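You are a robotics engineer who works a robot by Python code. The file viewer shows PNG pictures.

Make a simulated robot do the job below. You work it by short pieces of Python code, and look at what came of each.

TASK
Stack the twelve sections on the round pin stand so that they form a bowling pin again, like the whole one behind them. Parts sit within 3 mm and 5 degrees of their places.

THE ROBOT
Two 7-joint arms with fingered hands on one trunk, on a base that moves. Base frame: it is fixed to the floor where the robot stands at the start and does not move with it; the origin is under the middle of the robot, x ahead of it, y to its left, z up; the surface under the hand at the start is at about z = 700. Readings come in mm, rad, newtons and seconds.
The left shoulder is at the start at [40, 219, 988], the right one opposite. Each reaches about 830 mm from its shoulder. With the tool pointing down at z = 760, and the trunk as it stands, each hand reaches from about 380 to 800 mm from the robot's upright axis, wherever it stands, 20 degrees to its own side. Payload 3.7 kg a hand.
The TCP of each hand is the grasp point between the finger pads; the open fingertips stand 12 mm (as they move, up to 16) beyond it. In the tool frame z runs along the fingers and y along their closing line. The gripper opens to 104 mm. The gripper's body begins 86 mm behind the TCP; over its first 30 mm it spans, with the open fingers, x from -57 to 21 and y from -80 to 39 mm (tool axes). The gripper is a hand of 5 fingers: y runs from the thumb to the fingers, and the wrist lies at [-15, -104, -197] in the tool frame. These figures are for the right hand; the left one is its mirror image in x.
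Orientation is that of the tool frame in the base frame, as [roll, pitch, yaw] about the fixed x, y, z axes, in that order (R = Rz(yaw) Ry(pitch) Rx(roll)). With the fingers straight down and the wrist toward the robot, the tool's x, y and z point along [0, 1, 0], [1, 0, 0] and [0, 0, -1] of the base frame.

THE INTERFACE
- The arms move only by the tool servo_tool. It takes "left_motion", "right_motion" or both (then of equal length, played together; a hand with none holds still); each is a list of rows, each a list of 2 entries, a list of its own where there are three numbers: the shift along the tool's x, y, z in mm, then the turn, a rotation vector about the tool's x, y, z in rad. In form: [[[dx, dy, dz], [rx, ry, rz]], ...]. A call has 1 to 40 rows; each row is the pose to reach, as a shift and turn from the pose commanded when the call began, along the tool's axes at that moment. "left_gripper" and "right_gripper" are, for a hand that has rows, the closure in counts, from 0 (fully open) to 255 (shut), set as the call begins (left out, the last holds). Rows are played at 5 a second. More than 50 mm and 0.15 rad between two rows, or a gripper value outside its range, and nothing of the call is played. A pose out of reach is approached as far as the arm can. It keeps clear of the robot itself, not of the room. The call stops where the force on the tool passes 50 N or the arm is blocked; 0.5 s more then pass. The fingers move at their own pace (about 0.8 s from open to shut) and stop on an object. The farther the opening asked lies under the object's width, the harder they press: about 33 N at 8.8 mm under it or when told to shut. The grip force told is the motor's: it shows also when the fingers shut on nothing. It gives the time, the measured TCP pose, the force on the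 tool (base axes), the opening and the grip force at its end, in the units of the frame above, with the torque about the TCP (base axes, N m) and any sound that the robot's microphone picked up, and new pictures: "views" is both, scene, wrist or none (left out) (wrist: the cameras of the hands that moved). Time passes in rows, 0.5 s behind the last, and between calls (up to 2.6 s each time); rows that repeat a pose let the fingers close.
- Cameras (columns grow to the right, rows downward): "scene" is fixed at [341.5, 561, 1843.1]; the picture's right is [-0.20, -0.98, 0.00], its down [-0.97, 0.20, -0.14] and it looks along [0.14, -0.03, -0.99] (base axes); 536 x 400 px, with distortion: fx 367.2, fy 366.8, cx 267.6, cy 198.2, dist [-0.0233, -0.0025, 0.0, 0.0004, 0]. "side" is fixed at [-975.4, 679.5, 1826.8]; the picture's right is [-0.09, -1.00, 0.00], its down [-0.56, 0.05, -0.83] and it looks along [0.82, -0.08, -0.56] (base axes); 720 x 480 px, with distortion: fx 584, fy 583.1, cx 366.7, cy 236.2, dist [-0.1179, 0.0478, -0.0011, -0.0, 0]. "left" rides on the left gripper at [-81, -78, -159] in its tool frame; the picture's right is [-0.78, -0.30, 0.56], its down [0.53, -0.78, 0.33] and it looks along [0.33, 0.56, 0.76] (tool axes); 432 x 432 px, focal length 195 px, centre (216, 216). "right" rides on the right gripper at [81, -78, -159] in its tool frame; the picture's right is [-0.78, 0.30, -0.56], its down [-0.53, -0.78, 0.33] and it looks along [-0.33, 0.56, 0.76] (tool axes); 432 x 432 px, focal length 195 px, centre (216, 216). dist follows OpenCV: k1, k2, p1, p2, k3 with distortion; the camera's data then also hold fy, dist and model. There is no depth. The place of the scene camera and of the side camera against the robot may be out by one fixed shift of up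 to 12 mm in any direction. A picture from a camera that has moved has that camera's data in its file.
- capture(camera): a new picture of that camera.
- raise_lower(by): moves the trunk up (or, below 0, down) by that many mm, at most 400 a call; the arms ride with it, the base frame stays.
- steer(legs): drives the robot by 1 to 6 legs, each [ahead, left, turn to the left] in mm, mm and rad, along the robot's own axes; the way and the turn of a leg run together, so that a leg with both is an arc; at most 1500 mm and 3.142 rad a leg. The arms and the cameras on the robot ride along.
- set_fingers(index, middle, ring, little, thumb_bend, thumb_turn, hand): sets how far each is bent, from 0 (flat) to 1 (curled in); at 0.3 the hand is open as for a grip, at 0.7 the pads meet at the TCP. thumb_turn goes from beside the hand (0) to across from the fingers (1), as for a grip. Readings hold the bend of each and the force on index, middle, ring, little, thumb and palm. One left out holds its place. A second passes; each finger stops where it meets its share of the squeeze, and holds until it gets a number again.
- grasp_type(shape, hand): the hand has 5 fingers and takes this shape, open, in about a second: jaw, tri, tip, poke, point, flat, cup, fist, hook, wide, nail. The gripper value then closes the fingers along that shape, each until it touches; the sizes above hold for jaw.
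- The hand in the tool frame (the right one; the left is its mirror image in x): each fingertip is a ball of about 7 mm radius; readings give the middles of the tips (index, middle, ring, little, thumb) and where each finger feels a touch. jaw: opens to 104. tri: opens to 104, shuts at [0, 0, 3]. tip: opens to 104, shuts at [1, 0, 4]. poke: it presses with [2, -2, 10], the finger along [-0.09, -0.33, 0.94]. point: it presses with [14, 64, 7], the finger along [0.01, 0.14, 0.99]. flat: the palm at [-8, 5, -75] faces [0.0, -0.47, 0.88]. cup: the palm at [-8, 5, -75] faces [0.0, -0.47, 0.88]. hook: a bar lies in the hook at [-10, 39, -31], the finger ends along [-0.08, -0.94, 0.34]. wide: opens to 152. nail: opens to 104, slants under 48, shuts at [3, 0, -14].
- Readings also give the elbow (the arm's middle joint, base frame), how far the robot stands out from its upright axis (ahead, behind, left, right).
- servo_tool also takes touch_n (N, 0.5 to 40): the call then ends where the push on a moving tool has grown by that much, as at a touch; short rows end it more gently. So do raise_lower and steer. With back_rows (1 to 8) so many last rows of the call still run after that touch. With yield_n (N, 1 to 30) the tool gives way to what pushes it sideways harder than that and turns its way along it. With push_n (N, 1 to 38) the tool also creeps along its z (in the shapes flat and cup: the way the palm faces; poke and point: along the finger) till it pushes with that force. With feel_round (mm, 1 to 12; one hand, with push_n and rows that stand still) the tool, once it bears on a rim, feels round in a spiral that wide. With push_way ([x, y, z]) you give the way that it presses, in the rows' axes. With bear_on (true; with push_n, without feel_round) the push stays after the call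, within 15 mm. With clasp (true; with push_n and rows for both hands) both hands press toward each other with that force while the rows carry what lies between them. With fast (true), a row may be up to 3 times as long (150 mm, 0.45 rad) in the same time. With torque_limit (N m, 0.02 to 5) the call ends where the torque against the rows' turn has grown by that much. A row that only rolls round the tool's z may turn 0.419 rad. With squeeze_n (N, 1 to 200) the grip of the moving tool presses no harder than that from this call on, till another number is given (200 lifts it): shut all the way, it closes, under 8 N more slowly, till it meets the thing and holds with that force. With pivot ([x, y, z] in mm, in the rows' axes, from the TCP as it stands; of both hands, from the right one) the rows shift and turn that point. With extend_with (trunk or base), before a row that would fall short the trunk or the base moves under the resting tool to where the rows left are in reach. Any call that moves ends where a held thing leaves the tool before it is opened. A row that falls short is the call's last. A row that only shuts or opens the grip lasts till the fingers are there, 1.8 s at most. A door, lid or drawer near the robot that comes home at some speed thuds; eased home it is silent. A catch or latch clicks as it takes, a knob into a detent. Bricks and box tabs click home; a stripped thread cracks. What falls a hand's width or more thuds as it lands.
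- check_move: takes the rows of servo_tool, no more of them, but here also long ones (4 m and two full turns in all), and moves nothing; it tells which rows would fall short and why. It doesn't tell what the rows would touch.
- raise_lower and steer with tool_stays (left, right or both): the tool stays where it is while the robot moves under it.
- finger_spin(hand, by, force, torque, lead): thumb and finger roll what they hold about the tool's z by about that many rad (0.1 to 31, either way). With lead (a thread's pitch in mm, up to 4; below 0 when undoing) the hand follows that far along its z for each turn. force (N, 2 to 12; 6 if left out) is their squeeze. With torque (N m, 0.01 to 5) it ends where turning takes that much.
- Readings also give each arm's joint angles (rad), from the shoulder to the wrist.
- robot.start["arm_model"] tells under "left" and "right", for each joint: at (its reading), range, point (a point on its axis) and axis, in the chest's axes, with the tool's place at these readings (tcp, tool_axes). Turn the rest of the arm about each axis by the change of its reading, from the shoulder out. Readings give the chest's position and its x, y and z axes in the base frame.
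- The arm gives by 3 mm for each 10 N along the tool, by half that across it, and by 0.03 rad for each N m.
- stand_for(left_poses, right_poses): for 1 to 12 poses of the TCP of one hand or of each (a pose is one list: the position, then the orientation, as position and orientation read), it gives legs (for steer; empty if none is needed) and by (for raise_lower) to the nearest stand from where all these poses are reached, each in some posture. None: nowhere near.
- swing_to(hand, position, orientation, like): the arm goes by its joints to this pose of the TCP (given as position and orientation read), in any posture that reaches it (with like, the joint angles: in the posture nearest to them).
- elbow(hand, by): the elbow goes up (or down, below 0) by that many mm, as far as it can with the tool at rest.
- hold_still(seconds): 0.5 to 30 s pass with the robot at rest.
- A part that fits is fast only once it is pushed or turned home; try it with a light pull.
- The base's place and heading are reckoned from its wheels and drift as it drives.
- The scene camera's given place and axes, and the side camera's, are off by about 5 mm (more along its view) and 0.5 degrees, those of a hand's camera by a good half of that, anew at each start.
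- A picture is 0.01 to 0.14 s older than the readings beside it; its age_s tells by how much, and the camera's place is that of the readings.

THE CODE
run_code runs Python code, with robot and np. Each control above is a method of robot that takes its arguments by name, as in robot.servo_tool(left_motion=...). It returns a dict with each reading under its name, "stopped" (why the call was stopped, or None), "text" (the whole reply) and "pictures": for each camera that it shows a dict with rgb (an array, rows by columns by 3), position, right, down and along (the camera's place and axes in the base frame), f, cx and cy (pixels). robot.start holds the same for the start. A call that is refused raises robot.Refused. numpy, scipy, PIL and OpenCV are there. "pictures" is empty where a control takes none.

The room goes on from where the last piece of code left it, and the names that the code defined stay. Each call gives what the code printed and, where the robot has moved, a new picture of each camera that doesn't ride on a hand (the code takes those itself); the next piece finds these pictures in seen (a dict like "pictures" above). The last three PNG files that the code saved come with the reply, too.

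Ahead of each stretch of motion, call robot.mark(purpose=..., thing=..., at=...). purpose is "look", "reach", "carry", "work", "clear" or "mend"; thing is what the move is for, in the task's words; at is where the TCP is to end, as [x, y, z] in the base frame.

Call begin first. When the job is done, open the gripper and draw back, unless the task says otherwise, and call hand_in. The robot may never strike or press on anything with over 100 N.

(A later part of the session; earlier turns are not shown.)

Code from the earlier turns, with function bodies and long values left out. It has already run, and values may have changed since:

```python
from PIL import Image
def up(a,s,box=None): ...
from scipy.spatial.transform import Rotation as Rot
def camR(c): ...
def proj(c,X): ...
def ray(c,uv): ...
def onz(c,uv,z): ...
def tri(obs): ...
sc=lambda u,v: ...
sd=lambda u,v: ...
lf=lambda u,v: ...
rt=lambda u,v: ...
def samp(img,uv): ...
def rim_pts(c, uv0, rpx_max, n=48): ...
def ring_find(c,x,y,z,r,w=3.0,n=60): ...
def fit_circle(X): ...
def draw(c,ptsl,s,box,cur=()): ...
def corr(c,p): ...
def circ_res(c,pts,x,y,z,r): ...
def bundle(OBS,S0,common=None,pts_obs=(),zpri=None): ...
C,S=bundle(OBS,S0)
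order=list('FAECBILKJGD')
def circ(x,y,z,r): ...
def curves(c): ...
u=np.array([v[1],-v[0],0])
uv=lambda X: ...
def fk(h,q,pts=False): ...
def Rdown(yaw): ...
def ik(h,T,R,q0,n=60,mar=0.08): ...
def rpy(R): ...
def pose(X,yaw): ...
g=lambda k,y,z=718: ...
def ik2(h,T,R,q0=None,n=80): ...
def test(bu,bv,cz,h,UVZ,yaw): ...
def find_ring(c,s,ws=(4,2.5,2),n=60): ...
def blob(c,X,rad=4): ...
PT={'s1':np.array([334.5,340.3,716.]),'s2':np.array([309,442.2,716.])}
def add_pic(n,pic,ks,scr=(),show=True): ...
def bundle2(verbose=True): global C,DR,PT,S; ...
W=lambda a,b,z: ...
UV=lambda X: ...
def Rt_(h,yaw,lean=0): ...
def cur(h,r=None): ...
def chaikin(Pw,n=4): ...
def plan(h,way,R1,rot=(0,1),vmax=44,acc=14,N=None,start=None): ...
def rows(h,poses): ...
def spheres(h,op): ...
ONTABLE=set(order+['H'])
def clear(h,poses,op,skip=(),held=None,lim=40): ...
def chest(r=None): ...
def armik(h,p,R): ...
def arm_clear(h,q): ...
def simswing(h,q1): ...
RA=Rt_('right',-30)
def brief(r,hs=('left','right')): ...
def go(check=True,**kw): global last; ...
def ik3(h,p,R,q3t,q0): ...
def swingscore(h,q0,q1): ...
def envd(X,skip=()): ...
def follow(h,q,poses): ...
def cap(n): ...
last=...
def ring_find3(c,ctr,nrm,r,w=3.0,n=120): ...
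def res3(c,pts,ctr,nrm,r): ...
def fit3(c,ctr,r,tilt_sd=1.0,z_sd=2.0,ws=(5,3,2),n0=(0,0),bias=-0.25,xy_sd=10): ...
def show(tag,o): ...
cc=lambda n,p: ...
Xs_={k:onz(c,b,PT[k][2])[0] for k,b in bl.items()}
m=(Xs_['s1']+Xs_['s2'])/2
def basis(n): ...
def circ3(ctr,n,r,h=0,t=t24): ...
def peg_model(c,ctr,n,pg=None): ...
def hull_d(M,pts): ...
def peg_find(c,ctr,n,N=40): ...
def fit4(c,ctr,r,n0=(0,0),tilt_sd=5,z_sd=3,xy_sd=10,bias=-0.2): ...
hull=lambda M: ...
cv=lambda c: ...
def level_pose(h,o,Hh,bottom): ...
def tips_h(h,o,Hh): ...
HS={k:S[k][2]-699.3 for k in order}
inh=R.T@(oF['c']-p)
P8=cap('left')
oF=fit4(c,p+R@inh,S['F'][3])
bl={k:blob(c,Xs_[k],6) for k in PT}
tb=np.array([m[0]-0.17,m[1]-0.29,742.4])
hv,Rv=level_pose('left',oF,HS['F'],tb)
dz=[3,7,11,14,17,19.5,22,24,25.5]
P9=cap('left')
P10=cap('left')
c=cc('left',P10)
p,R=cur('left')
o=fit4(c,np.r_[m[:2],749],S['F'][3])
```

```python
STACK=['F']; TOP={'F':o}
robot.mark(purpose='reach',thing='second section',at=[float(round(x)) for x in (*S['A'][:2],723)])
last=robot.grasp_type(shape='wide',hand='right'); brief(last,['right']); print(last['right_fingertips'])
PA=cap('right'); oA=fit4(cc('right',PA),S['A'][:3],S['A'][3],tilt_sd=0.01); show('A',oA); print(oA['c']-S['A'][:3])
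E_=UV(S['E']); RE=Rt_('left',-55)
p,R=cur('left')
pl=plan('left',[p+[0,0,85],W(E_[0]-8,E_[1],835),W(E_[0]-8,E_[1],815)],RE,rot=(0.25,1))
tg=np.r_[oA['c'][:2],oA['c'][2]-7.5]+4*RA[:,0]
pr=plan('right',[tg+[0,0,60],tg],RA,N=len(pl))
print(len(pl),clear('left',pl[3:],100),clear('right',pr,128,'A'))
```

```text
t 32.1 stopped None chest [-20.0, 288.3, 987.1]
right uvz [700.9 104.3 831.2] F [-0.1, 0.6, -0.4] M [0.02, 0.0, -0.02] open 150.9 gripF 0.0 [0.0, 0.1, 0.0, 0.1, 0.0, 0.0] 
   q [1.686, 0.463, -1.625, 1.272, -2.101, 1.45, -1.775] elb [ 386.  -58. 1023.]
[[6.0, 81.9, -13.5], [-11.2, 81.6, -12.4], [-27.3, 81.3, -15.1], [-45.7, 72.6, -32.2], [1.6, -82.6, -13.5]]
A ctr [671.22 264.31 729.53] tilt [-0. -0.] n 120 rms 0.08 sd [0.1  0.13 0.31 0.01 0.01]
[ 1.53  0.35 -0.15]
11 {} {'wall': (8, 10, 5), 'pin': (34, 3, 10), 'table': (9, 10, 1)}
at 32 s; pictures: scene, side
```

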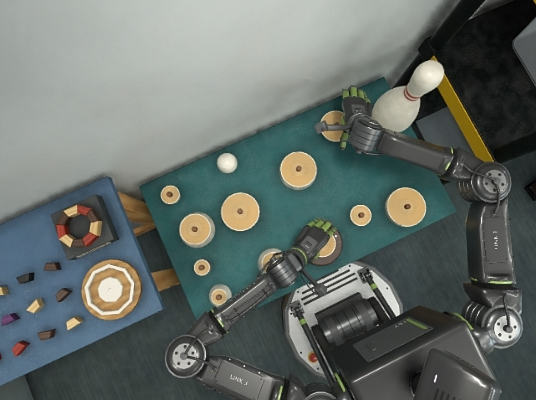

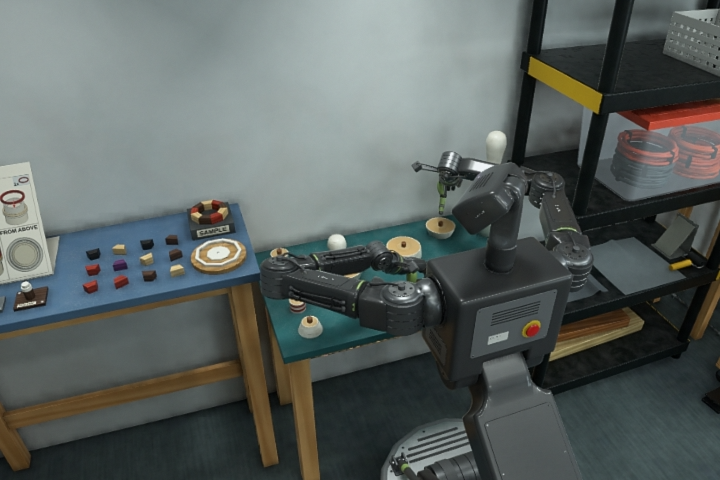

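```python
tg=np.r_[oA['c'][:2],oA['c'][2]-7.5]+2.5*RA[:,0]
pr=plan('right',[tg+[0,0,60],tg],RA,N=len(pl))
go(left=pl,right=pr,right_gripper=48)
print(last['right_fingertips'])
def held(h,k,guess=None,tilt_sd=8,img=True,name='c.png'):
    pic=cap(h); c=cc(h,pic); p,R=cur(h)
    if guess is None: ctr=p+R@INH[h][0]; n=R@INH[h][1]
    else: ctr=guess; n=np.array([0,0,1.])
    o=fit4(c,ctr,S[k][3],n0=np.degrees(np.arctan(n[:2]/n[2])),tilt_sd=tilt_sd); o['cam']=c; o['pic']=pic
    INH[h]=(R.T@(o['c']-p),R.T@o['n']); o['b']=o['c']-HS[k]*o['n']
    show(k,o); print('   peg rms',round(o['prms'],2),len(o['pp']),'in hand',INH[h][0],'tilt in hand',np.degrees(INH[h][1][:2]),'bottom',o['b'])
    if img:
        box=(130,150,350,370) if h=='left' else (82,150,302,370)
        Image.fromarray(draw(c,[o['pts'],o['pp']],4,box)).save(name)
    return o
INH={}
o=held('right','A',oA['c'],name='b.png')
if np.abs(INH['right'][0][:2]-[-2.5,0]).max()<3.5:
    p,R=cur('right'); go(right=[(p,R)],right_gripper=255,squeeze_n=16); print(last['right_fingertips'])
    o=held('right','A')
```

```text
t 34.8 stopped None chest [-19.1, 288.0, 991.2]
left uvz [590.8 484.2 817. ] F [-0.2, -0.1, -0.4] M [0.0, 0.02, 0.04] open 100.0 gripF 0.0 [0.0, 0.1, 0.0, 0.0, 0.1, 0.0] 
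   q [1.669, 0.908, -1.632, 1.585, 1.838, -0.976, -0.354] elb [ 299.  742. 1014.]
right uvz [719.1 100.5 722.8] F [-0.1, -0.2, 0.2] M [0.0, 0.0, 0.02] open 124.0 gripF 0.0 [0.0, 0.1, 0.0, 0.0, 0.0, 0.0] 
   q [1.503, 0.41, -1.696, 1.134, -2.211, 1.25, -1.721] elb [392. -38. 968.]
  > left joints allow a turn about the tool's z of: [1.571, -3.665]
  > right joints allow a turn about the tool's z of: [0.698, -0.873]
[[6.1, 67.7, -2.6], [-10.6, 69.0, -2.3], [-28.2, 70.3, -6.1], [-42.9, 66.5, -26.9], [-0.2, -68.5, -4.8]]
A ctr [671.58 262.41 728.54] tilt [-0.33  0.13] n 77 rms 0.17 sd [0.21 0.23 0.54 0.4  0.31]
   peg rms 0.56 36 in hand [-4.21  2.33 -5.74] tilt in hand [ 0.03 -0.39] bottom [671.76 262.34 698.16]
t 36.1 stopped None chest [-18.9, 287.9, 990.7]
right uvz [719.1 100.5 723.2] F [1.0, -0.5, -0.4] M [-0.02, 0.01, -0.01] open 103.5 gripF 11.2 [0.0, 0.7, 0.0, 0.0, 0.1, 0.0] 
   q [1.504, 0.41, -1.696, 1.138, -2.211, 1.251, -1.721] elb [394. -38. 969.]
  > right joints allow a turn about the tool's z of: [0.698, -0.873]
[[6.0, 59.9, 1.9], [-11.2, 52.2, 4.0], [-26.2, 50.2, -0.1], [-42.4, 57.1, -20.2], [0.9, -60.2, 1.2]]
A ctr [670.27 263.13 729.87] tilt [-0.44  0.04] n 63 rms 0.13 sd [0.24 0.25 0.58 0.43 0.34]
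   peg rms 0.54 35 in hand [-3.88  0.89 -6.67] tilt in hand [-0.08 -0.34] bottom [670.5  263.1  699.49]
at 36 s; pictures: scene, side, b.png, c.png
```

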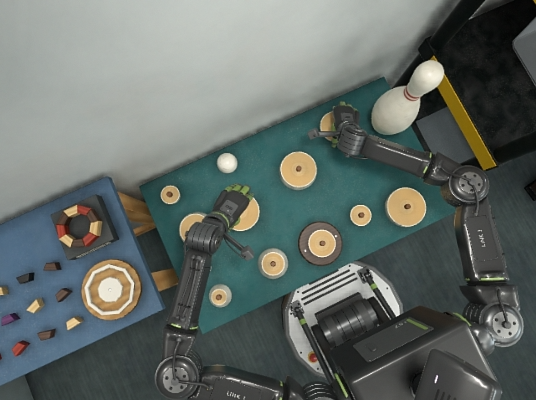

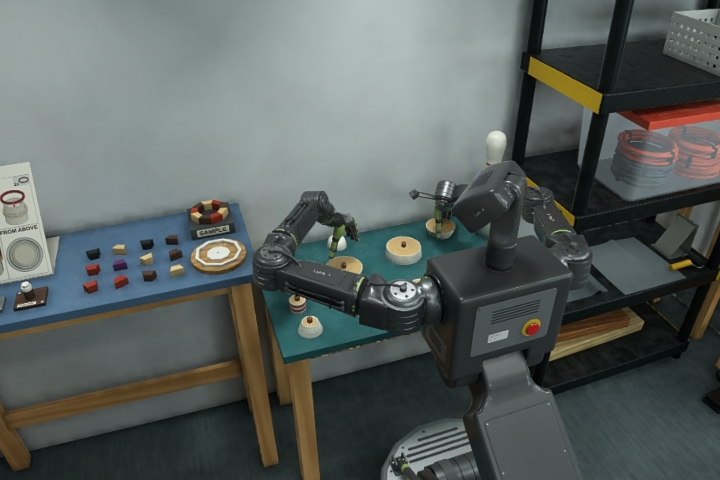

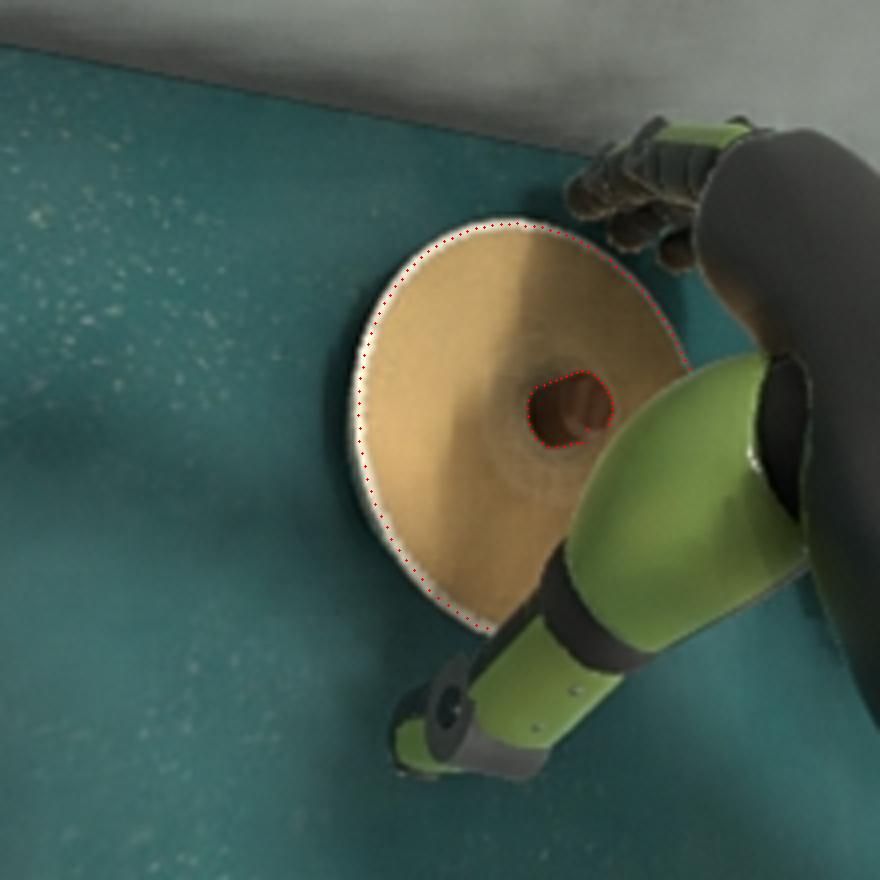

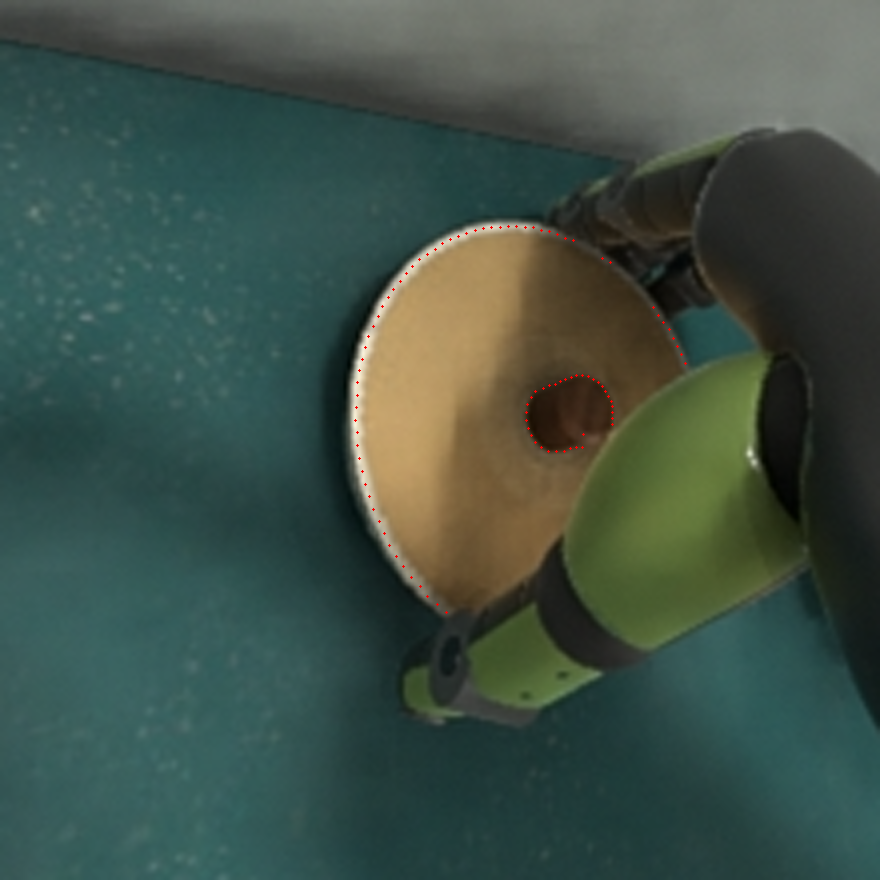

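```python
r=robot.capture(camera='right'); print(r['text'][:1500]); print(list(r.keys()))
```

```text
taken
['stopped', 'text', 'taken', 'pictures']
at 36 s; pictures: none, as the robot has not moved
```

```python
last=robot.hold_still(seconds=0.5); brief(last,['right']); print(last['right_fingertips'])
o=held('right','A')
```

```text
t 36.6 stopped None chest [-19.4, 288.0, 990.7]
right uvz [720.5 101.3 724. ] F [0.5, 0.5, 2.3] M [0.05, 0.11, -0.02] open 92.2 gripF 15.8 [10.0, 7.0, 0.5, 0.0, 17.5, 0.1] 
   q [1.504, 0.41, -1.695, 1.136, -2.21, 1.251, -1.723] elb [394. -38. 969.]
[[5.6, 55.8, 4.0], [-11.2, 52.2, 4.0], [-26.2, 50.2, -0.1], [-42.8, 56.9, -18.8], [0.1, -57.1, 1.2]]
A ctr [671.04 262.75 730.13] tilt [-0.58  0.2 ] n 60 rms 0.16 sd [0.25 0.26 0.59 0.45 0.37]
   peg rms 0.59 35 in hand [-5.38  0.97 -6.14] tilt in hand [ 0.14 -0.65] bottom [671.35 262.64 699.75]
at 37 s; pictures: scene, side, c.png
```

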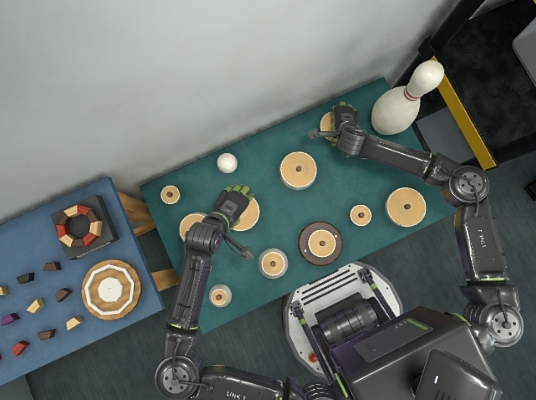

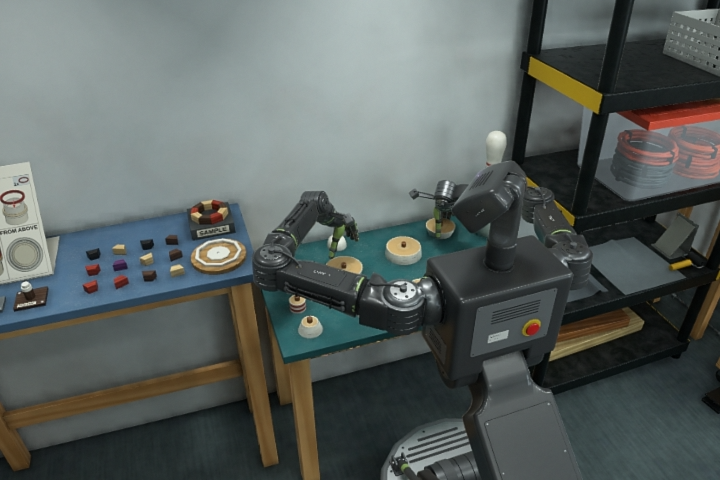

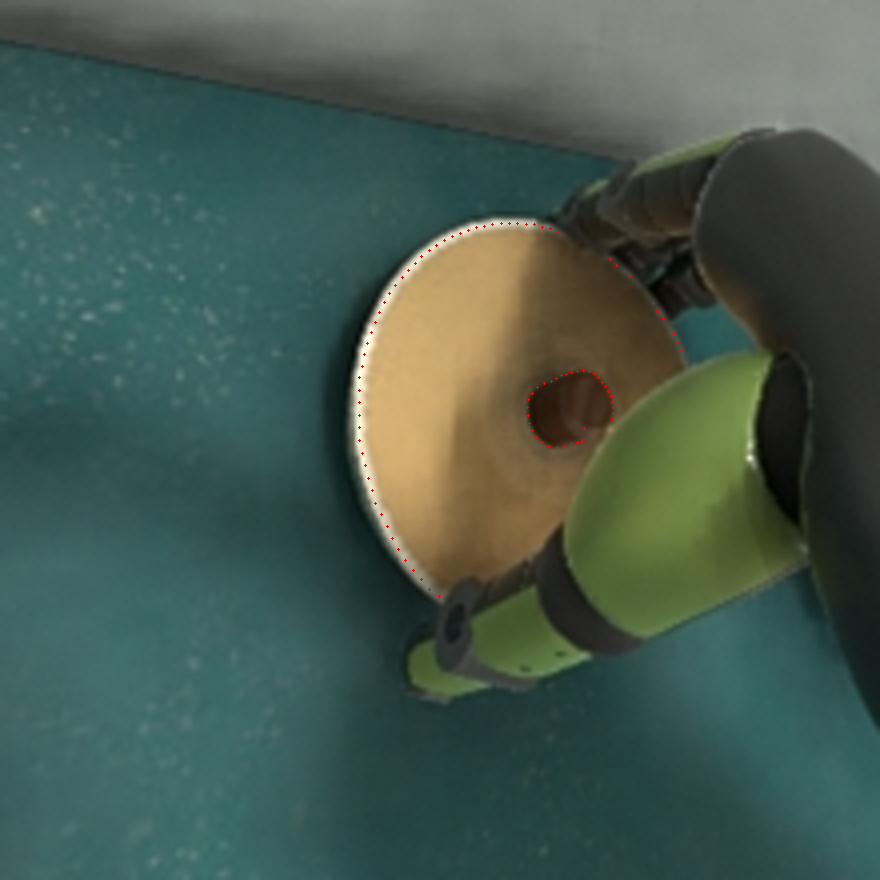

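```python
def top(): return TOP[STACK[-1]]
def measure_top(o,guess=None,tilt_sd=0.01,z_sd=3,name='c.png',h='left'):
    k=STACK[-1]; c=o['cam']; g=top()['c'] if guess is None else guess
    t=fit4(c,g,S[k][3],tilt_sd=tilt_sd,z_sd=z_sd); show('top '+k,t); print('   peg',len(t['pp']),round(t['prms'],2),'vs stored',t['c']-top()['c'])
    box=(130,130,400,400) if h=='left' else (32,130,302,400)
    Image.fromarray(draw(c,[o['pts'],o['pp'],t['pts'],t['pp']],4,box)).save(name)
    return t
ONTABLE.discard('A'); p,R=cur('right'); T=UV(top()['c'])
RPr=Rt_('right',55); stop=W(T[0]+62,T[1]-12,T[2]+45+24)
pl=plan('right',[p+[0,0,55]-4*u,W(660,140,815),W(540,240,825),stop],RPr,rot=(0.15,1))
print(clear('right',pl[1:],100,held=45))
robot.mark(purpose='carry',thing='second section',at=(top()['c']+[0,0,24]).round().tolist())
go(right=pl); print(last['right_fingertips'])
o=held('right','A',img=False); t=measure_top(o,h='right')
```

```text
{'wall': (20, 0, 5), 'table': (27, 0, 'held'), 'pin': (36, 0, 10), 'stack': (29, 16, 'held')}
t 40.6 stopped None chest [-19.6, 288.1, 990.7]
right uvz [470.8 292.2 815.8] F [0.1, -0.5, -0.9] M [-0.02, 0.02, -0.03] open 97.1 gripF 16.1 [9.9, 7.3, 1.5, 0.0, 17.7, 0.0] 
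   q [1.628, 0.588, -1.557, 2.042, -1.854, 1.033, -2.543] elb [ 369.  -91. 1006.]
  > right joints allow a turn about the tool's z of: [6.109, -0.175]
[[6.5, 54.2, 3.7], [-11.2, 51.2, 4.1], [-27.0, 47.9, 0.2], [-43.4, 57.8, -20.1], [0.2, -58.3, 1.9]]
A ctr [388.91 390.63 821.56] tilt [-0.19 -1.82] n 62 rms 0.24 sd [0.24 0.19 0.52 0.4  0.44]
   peg rms 0.54 34 in hand [-6.12 -1.13 -5.77] tilt in hand [-0.37 -1.86] bottom [389.01 391.59 791.19]
top F ctr [321.91 389.29 749.25] tilt [ 0. -0.] n 118 rms 0.09 sd [0.06 0.06 0.25 0.01 0.01]
   peg 40 0.08 vs stored [ 1.81 -0.87  1.01]
at 41 s; pictures: scene, side, c.png
```

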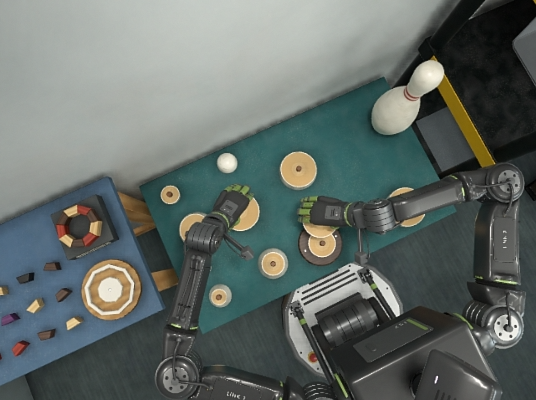

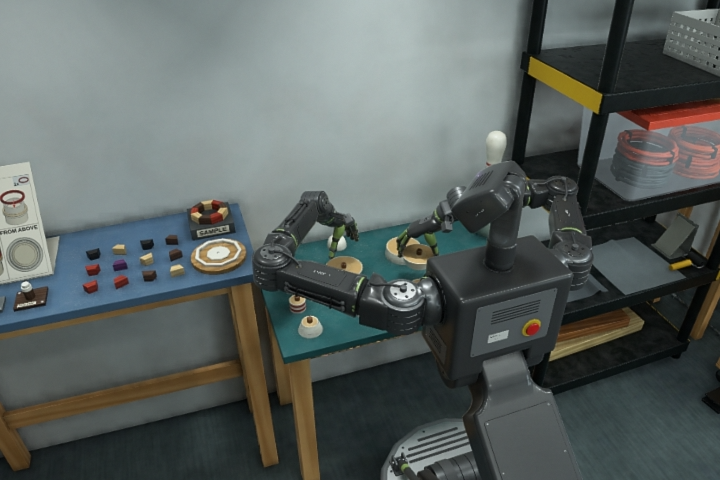

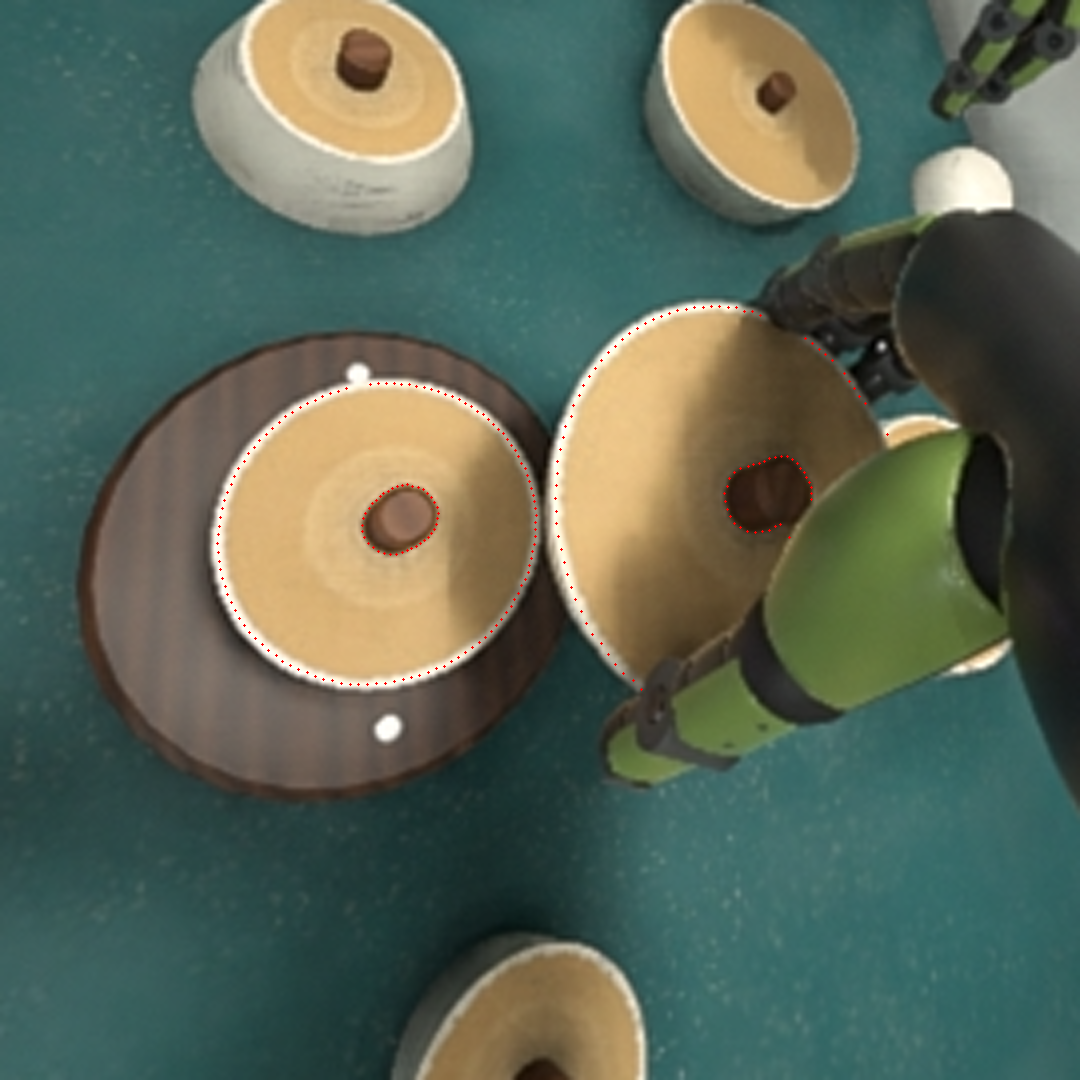

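```python
c=o['cam']; dsh=t['c']-[318.57,389.26,749.0]
b=blob(c,PT['s1']+dsh,5); s1=onz(c,b,t['c'][2]-29.6)[0]; cen=s1+(PT['s2']-PT['s1'])/2; print('stand centre',cen,'F off',t['c'][:2]-cen[:2])
def hover(h,k,o,t,off=(0,0),gap=21):
    tb=t['c']+[off[0],off[1],gap]; hv,Rv=level_pose(h,o,HS[k],tb); p,R=cur(h)
    print('tips',tips_h(h,o,HS[k]))
    d=np.linalg.norm((hv-p)[:2])
    go(**{h:plan(h,[hv+[0,0,min(18,max(0,p[2]-hv[2]))],hv] if d>20 else [hv],Rv,vmax=28,acc=10)})
    o2=held(h,k,img=False); kk=STACK[-1]
    t2=fit3(o2['cam'],t['c'],S[kk][3],0.01,0.4,ws=(3,2),bias=-0.2,xy_sd=3)
    if t2 is not None: show('top now',t2); print('   moved',t2['c']-t['c'],' held bottom - top',o2['b']-t2['c'])
    box=(130,130,400,400) if h=='left' else (32,130,302,400)
    Image.fromarray(draw(o2['cam'],[o2['pts'],o2['pp']]+([t2['pts']] if t2 else []),4,box)).save('c.png')
    return o2,t2
o2,t2=hover('right','A',o,t)
```

```text
stand centre [321.84 388.64 719.65] F off [0.07 0.65]
tips [12.  11.9 16.  36.  17.5]
t 42.3 stopped None chest [-19.7, 288.3, 990.9]
right uvz [404.5 306.3 794.4] F [0.7, -0.1, -2.0] M [0.0, -0.01, 0.0] open 97.1 gripF 16.2 [9.7, 7.1, 1.4, 0.1, 17.1, 0.0] 
   q [1.607, 0.527, -1.588, 2.229, -1.998, 1.126, -2.281] elb [ 378.  -75. 1001.]
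  > right joints allow a turn about the tool's z of: [6.109, -0.349]
A ctr [319.83 390.15 801.2 ] tilt [-0.03  0.1 ] n 63 rms 0.17 sd [0.27 0.2  0.61 0.39 0.47]
   peg rms 0.21 35 in hand [-4.39 -0.32 -6.77] tilt in hand [-0.22 -2.01] bottom [319.85 390.09 770.82]
top now ctr [320.71 389.69 749.23] tilt [ 0. -0.] n 21 rms 0.11 sd [0.18 0.24 0.4  0.01 0.01]
   moved [-1.2   0.4  -0.03]  held bottom - top [-0.86  0.4  21.59]
at 42 s; pictures: scene, side, c.png
```

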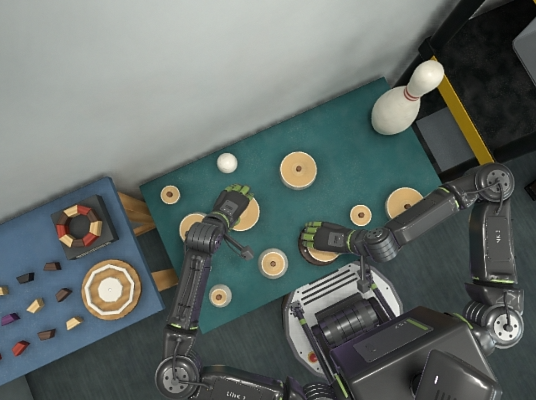

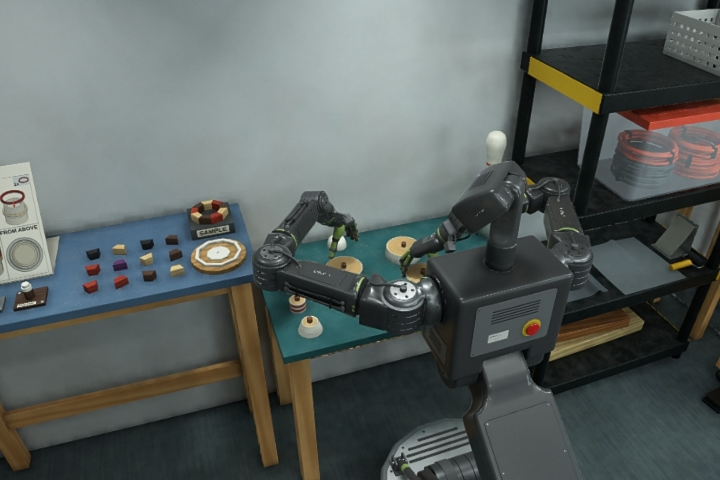

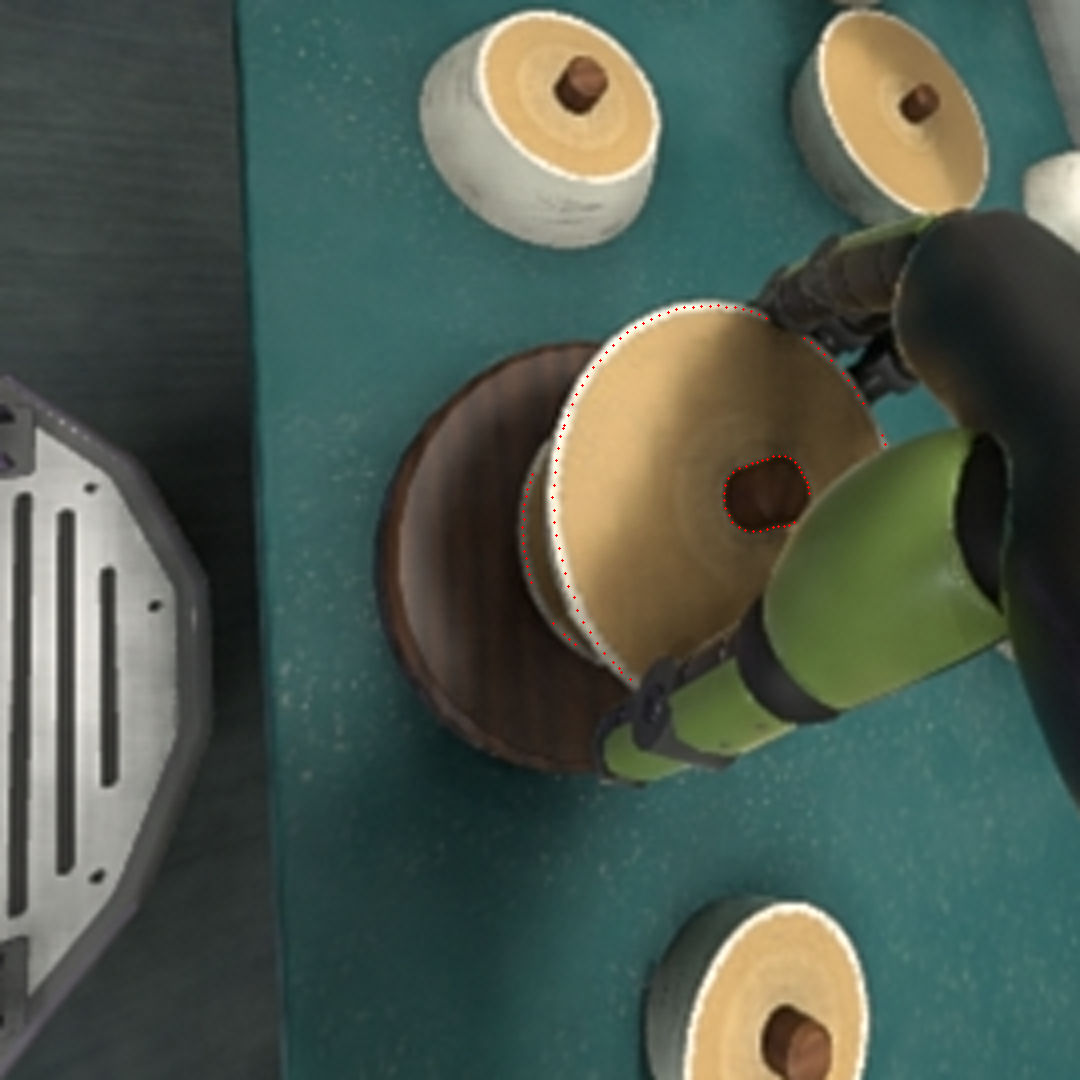

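```python
p,R=cur('right'); print('cam in tool',R.T@(o2['pic']['position']-p), (camR(o2['pic'])@R).round(3))
def lower(h,k,o2,tc,off=(0,0),over=0.5,touch=3):
    gap=o2['b'][2]-tc[2]; hv,Rv=level_pose(h,o2,HS[k],[tc[0]+off[0],tc[1]+off[1],o2['b'][2]])
    D=gap+over; dz=[1.5]+list(np.linspace(5,D-3,4))+[D-1,D]
    z0=last[h+'_position'][2]
    go(**{h:[(hv-[0,0,d],Rv) for d in dz]},touch_n=touch); print('asked',round(D,1),'went',round(z0-last[h+'_position'][2],1))
    o3=held(h,k); print('bottom - top',o3['b']-tc); return o3
o3=lower('right','A',o2,t2['c'],off=(0,-0.3))
```

```text
cam in tool [  80.63  -77.91 -160.26] [[-0.78  0.29 -0.56]
 [-0.53 -0.78  0.33]
 [-0.33  0.56  0.76]]
t 43.9 stopped None chest [-19.8, 288.3, 990.7]
right uvz [407.3 307.1 773.4] F [-0.8, 0.3, -0.3] M [0.05, -0.02, 0.02] open 96.6 gripF 15.7 [8.7, 6.7, 2.2, 0.1, 16.8, 0.0] 
   q [1.569, 0.531, -1.63, 2.225, -2.066, 1.096, -2.272] elb [381. -74. 992.]
  > right joints allow a turn about the tool's z of: [5.934, -0.349]
asked 22.1 went 21.0
A ctr [320.84 390.67 780.28] tilt [ 0.28 -0.28] n 57 rms 0.17 sd [0.26 0.2  0.57 0.42 0.48]
   peg rms 0.17 32 in hand [-3.32 -1.66 -6.81] tilt in hand [-0.53 -2.19] bottom [320.69 390.82 749.89]
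bottom - top [-0.02  1.13  0.67]
at 44 s; pictures: scene, side, c.png
```

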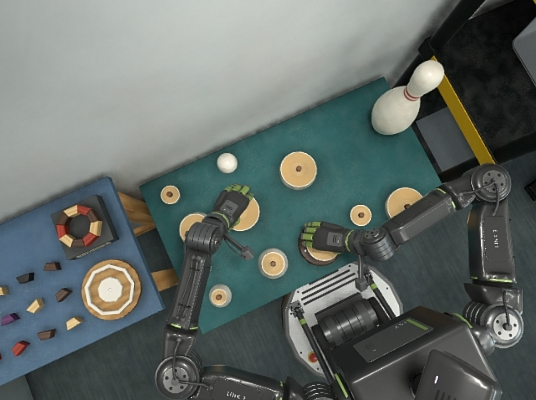

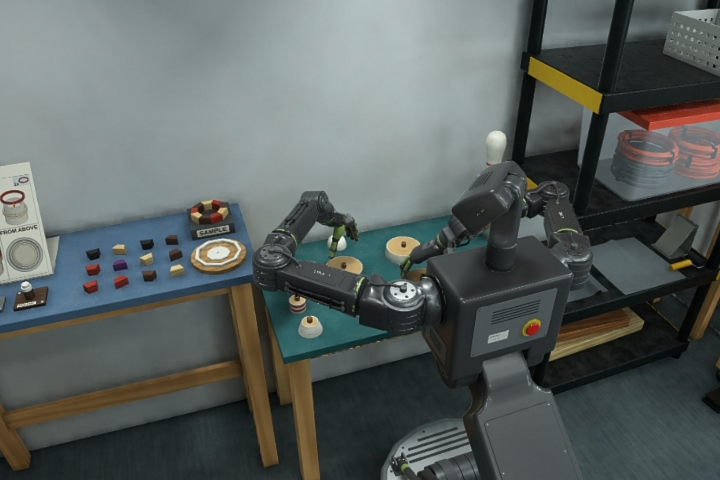

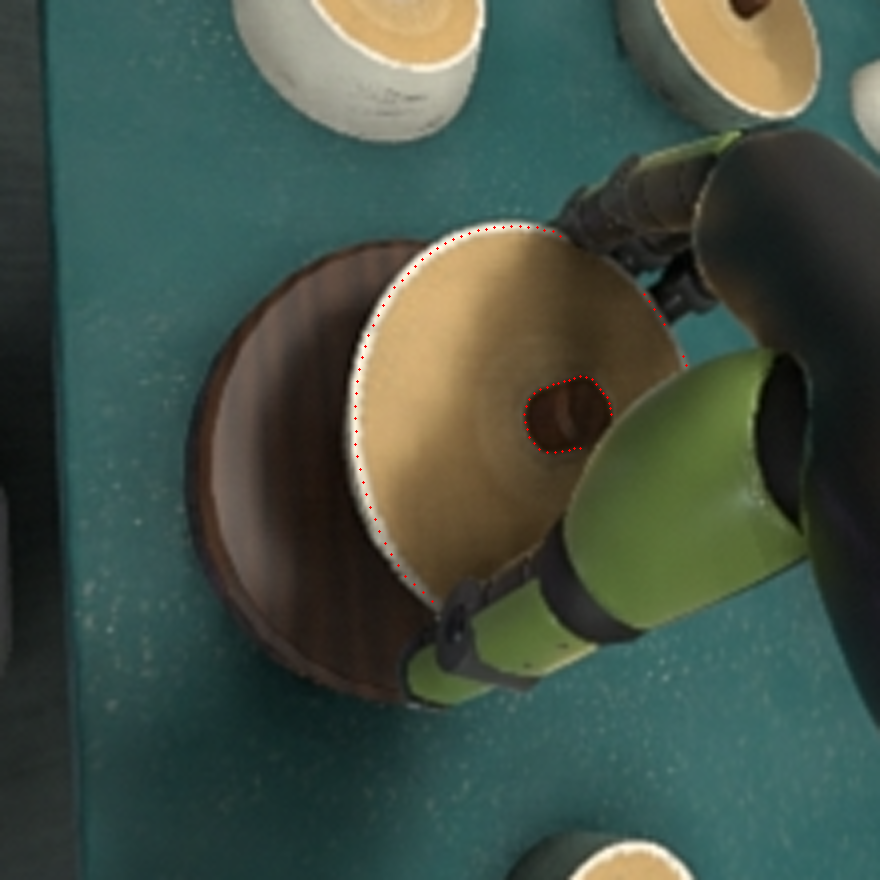

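```python
def release(h,k,g):
    p,R=cur(h); robot.mark(purpose='clear',thing='section %d'%(len(STACK)+1),at=(p+[0,0,70]).round().tolist())
    go(**{h:[(p,R)],h+'_gripper':g},check=False); print(last[h+'_fingertips'])
    o=held(h,k); print('on top: delta',o['c']-top()['c'],'H',HS[k].round(1)); STACK.append(k); TOP[k]=o; return o
TOP['F']=t2
o=release('right','A',45)
robot.mark(purpose='reach',thing='third section',at=[float(round(x)) for x in (*S['E'][:2],720)])
last=robot.grasp_type(shape='wide',hand='left'); print(last['left_fingertips'])
def look(h,k):
    pic=cap(h); o=fit4(cc(h,pic),S[k][:3],S[k][3],tilt_sd=0.01); show(k,o); print('   vs map',o['c']-S[k][:3]); o['pic']=pic; return o
oE=look('left','E')
Cc=UV(S['C']); RC=Rt_('right',55); p,R=cur('right')
pr=plan('right',[p+[0,0,70],W(Cc[0]+5,Cc[1]+20,850),W(Cc[0]+5,Cc[1]+5,815)],RC)
tg=np.r_[oE['c'][:2],oE['c'][2]-12]-3*RE[:,0]
pl=plan('left',[tg+[0,0,50],tg],RE,N=len(pr))
print(len(pr),clear('right',pr[2:],140),clear('left',pl,140,'E'),armik('right',W(Cc[0],Cc[1],720),RC))
print(robot.check_move(right_motion=rows('right',pr+[(W(Cc[0],Cc[1],718),RC)]))['text'])
```

```text
t 45.3 stopped None chest [-19.8, 288.3, 990.6]
right uvz [407.2 306.8 773.2] F [0.9, 0.1, 0.0] M [0.0, 0.02, 0.03] open 126.2 gripF 0.1 [0.1, 0.0, 0.1, 0.1, 0.0, 0.1] 
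   q [1.569, 0.531, -1.63, 2.225, -2.066, 1.096, -2.272] elb [381. -74. 992.]
  > right joints allow a turn about the tool's z of: [5.934, -0.349]
[[5.4, 68.6, -4.1], [-11.0, 70.4, -2.7], [-26.8, 70.2, -5.6], [-43.1, 66.4, -26.8], [1.6, -69.5, -4.0]]
A ctr [320.63 389.95 780.14] tilt [-0.2  -1.09] n 61 rms 0.17 sd [0.21 0.14 0.45 0.37 0.48]
   peg rms 0.19 40 in hand [-3.28 -2.14 -6.85] tilt in hand [-0.49 -3.18] bottom [320.74 390.53 749.76]
on top: delta [-0.08  0.26 30.91] H 30.4
[[-5.5, 83.1, -13.4], [10.6, 80.8, -11.5], [27.7, 79.8, -16.1], [44.6, 76.0, -35.7], [0.1, -82.9, -13.8]]
E ctr [461.65 612.1  730.48] tilt [0. 0.] n 116 rms 0.11 sd [0.13 0.07 0.25 0.01 0.01]
   vs map [ 1.16  1.16 -0.56]
11 {'stack': (34, 0, 0)} {'I': (35, 10, 4), 'table': (5, 10, 1), 'H': (40, 10, 8)} (array([ 2.13,  1.39, -2.52,  2.36, -1.97,  0.63, -2.95]), 47, array([ 164., -244., 1013.]))
right hand would fall short: row 8, 9, 10, 11, 12 (row 8: joint 7 at its end (1 is at the shoulder); short by 32.0 mm and 0.0 rad; another posture of the arm reaches the last pose; with extend_with the robot looks for a place from which the rows are in reach)
right fingertips at the last pose, as now bent (base frame): [[396.0, 173.0, 721.0], [412.0, 168.0, 720.0], [427.0, 162.0, 723.0], [441.0, 153.0, 743.0], [351.0, 41.0, 720.0]]
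at 46 s; pictures: scene, side, c.png
```

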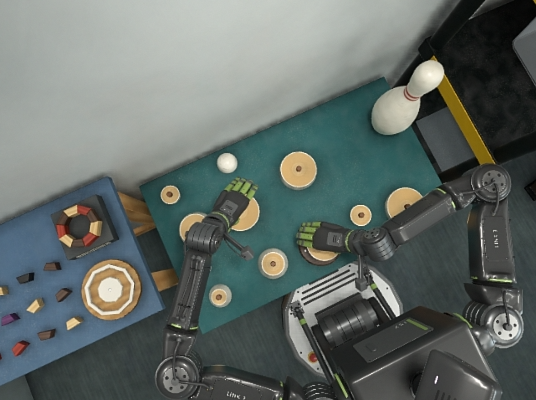

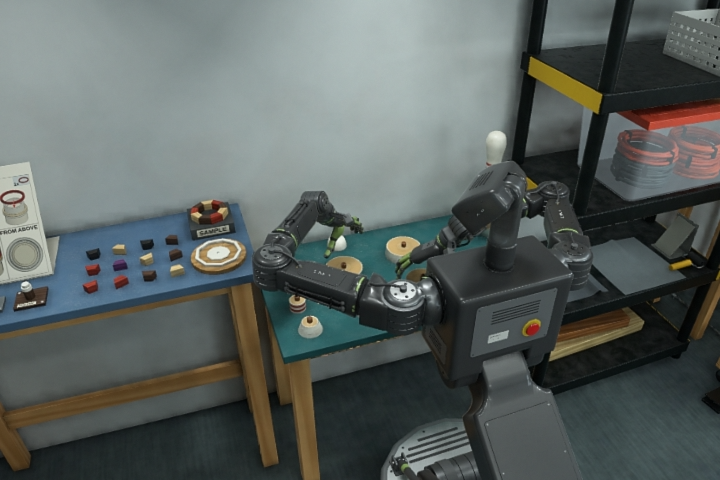

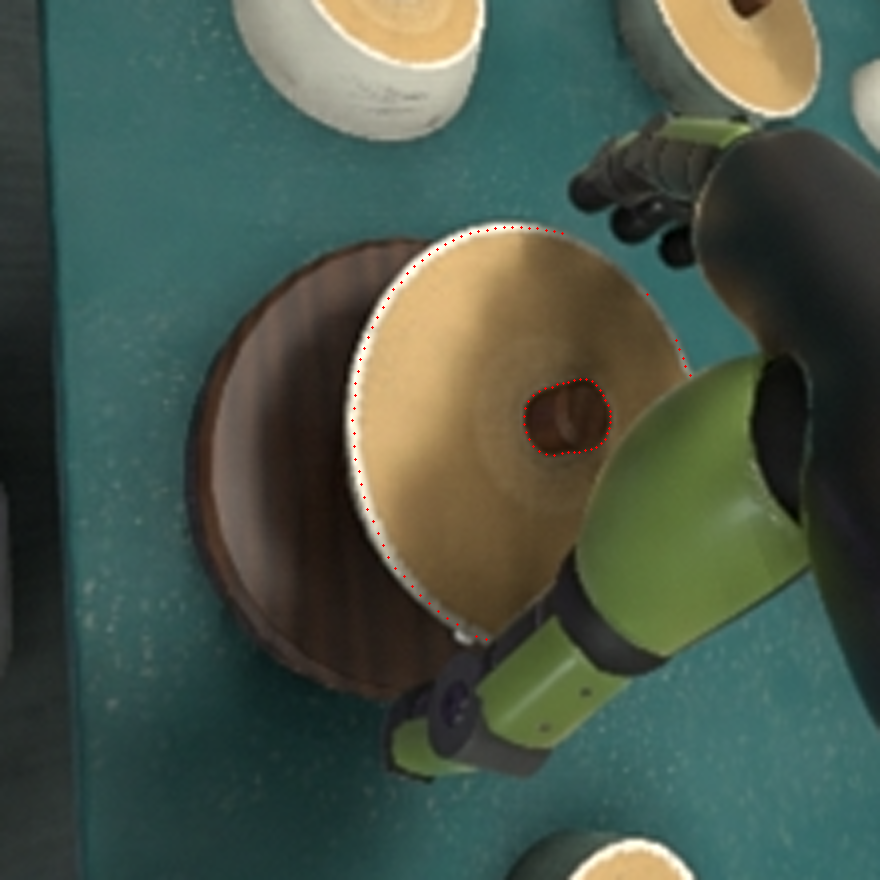

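```python
p,R=cur('right')
for yw in (45,35,25,10,-10,-40,-70,-90):
    Rr=Rt_('right',yw); pr=plan('right',[p+[0,0,70],W(Cc[0]+5,Cc[1]+20,850),W(Cc[0]+5,Cc[1]+5,815)],Rr,rot=(0.15,1))
    print(yw,len(pr),robot.check_move(right_motion=rows('right',pr+[(W(Cc[0],Cc[1],z),Rr) for z in (770,718)]))['text'].split('\n')[0][:170], armik('right',W(Cc[0],Cc[1],720),Rr))
```

```text
45 11 right hand would fall short: row 9, 10, 11, 12, 13 (row 9: joint 7 at its end (1 is at the shoulder); short by 21.0 mm and 0.017 rad; another posture of the arm reaches t (array([ 2.18,  1.51, -2.52,  2.36, -1.93,  0.69, -2.95]), 19, array([ 132., -251.,  996.]))
35 12 every row is in reach (array([-0.32,  1.83, -0.13,  2.38, -2.1 ,  0.48, -2.6 ]), 0, array([ 140., -242., 1059.]))
25 12 every row is in reach (array([-0.21,  1.62, -0.14,  2.44, -2.23,  0.76, -2.45]), 0, array([ 119., -252.,  999.]))
10 13 right hand would fall short: row 9, 10, 11, 12, 13, 14, 15 (row 9: joint 4 at its end (1 is at the shoulder); short by 10.0 mm and 0.035 rad; another posture of the arm r (array([-0.11,  1.23, -0.08,  2.46, -2.34,  1.22, -2.41]), 11, array([ 105., -233.,  880.]))
-10 15 right hand would fall short: row 9, 10, 11, 12, 13, 14, 15, 16, 17 (row 9: joint 4 at its end (1 is at the shoulder); short by 12.0 mm and 0.052 rad; the last pose is in  (array([ 0.1 ,  0.95, -0.22,  2.46, -2.58,  1.64, -2.2 ]), 25, array([ 134., -191.,  806.]))
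-40 18 right hand would fall short: row 10, 11, 12, 13, 14, 15, 16, 17, 18, 19, 20 (row 10: joint 4 at its end (1 is at the shoulder); short by 10.0 mm and 0.07 rad; the last po (array([ 0.89,  1.07, -1.17,  2.46, -2.53,  1.93, -1.27]), 16, array([ 231., -204.,  891.]))
-70 22 every row is in reach (array([ 1.86,  0.82, -2.22,  2.38, -1.98,  1.74, -0.35]), 0, array([ 319., -154., 1044.]))
-90 24 every row is in reach (array([ 1.89,  0.73, -2.23,  2.25, -1.73,  1.73, -0.09]), 0, array([ 334., -134., 1056.]))
at 46 s; pictures: scene, side
```

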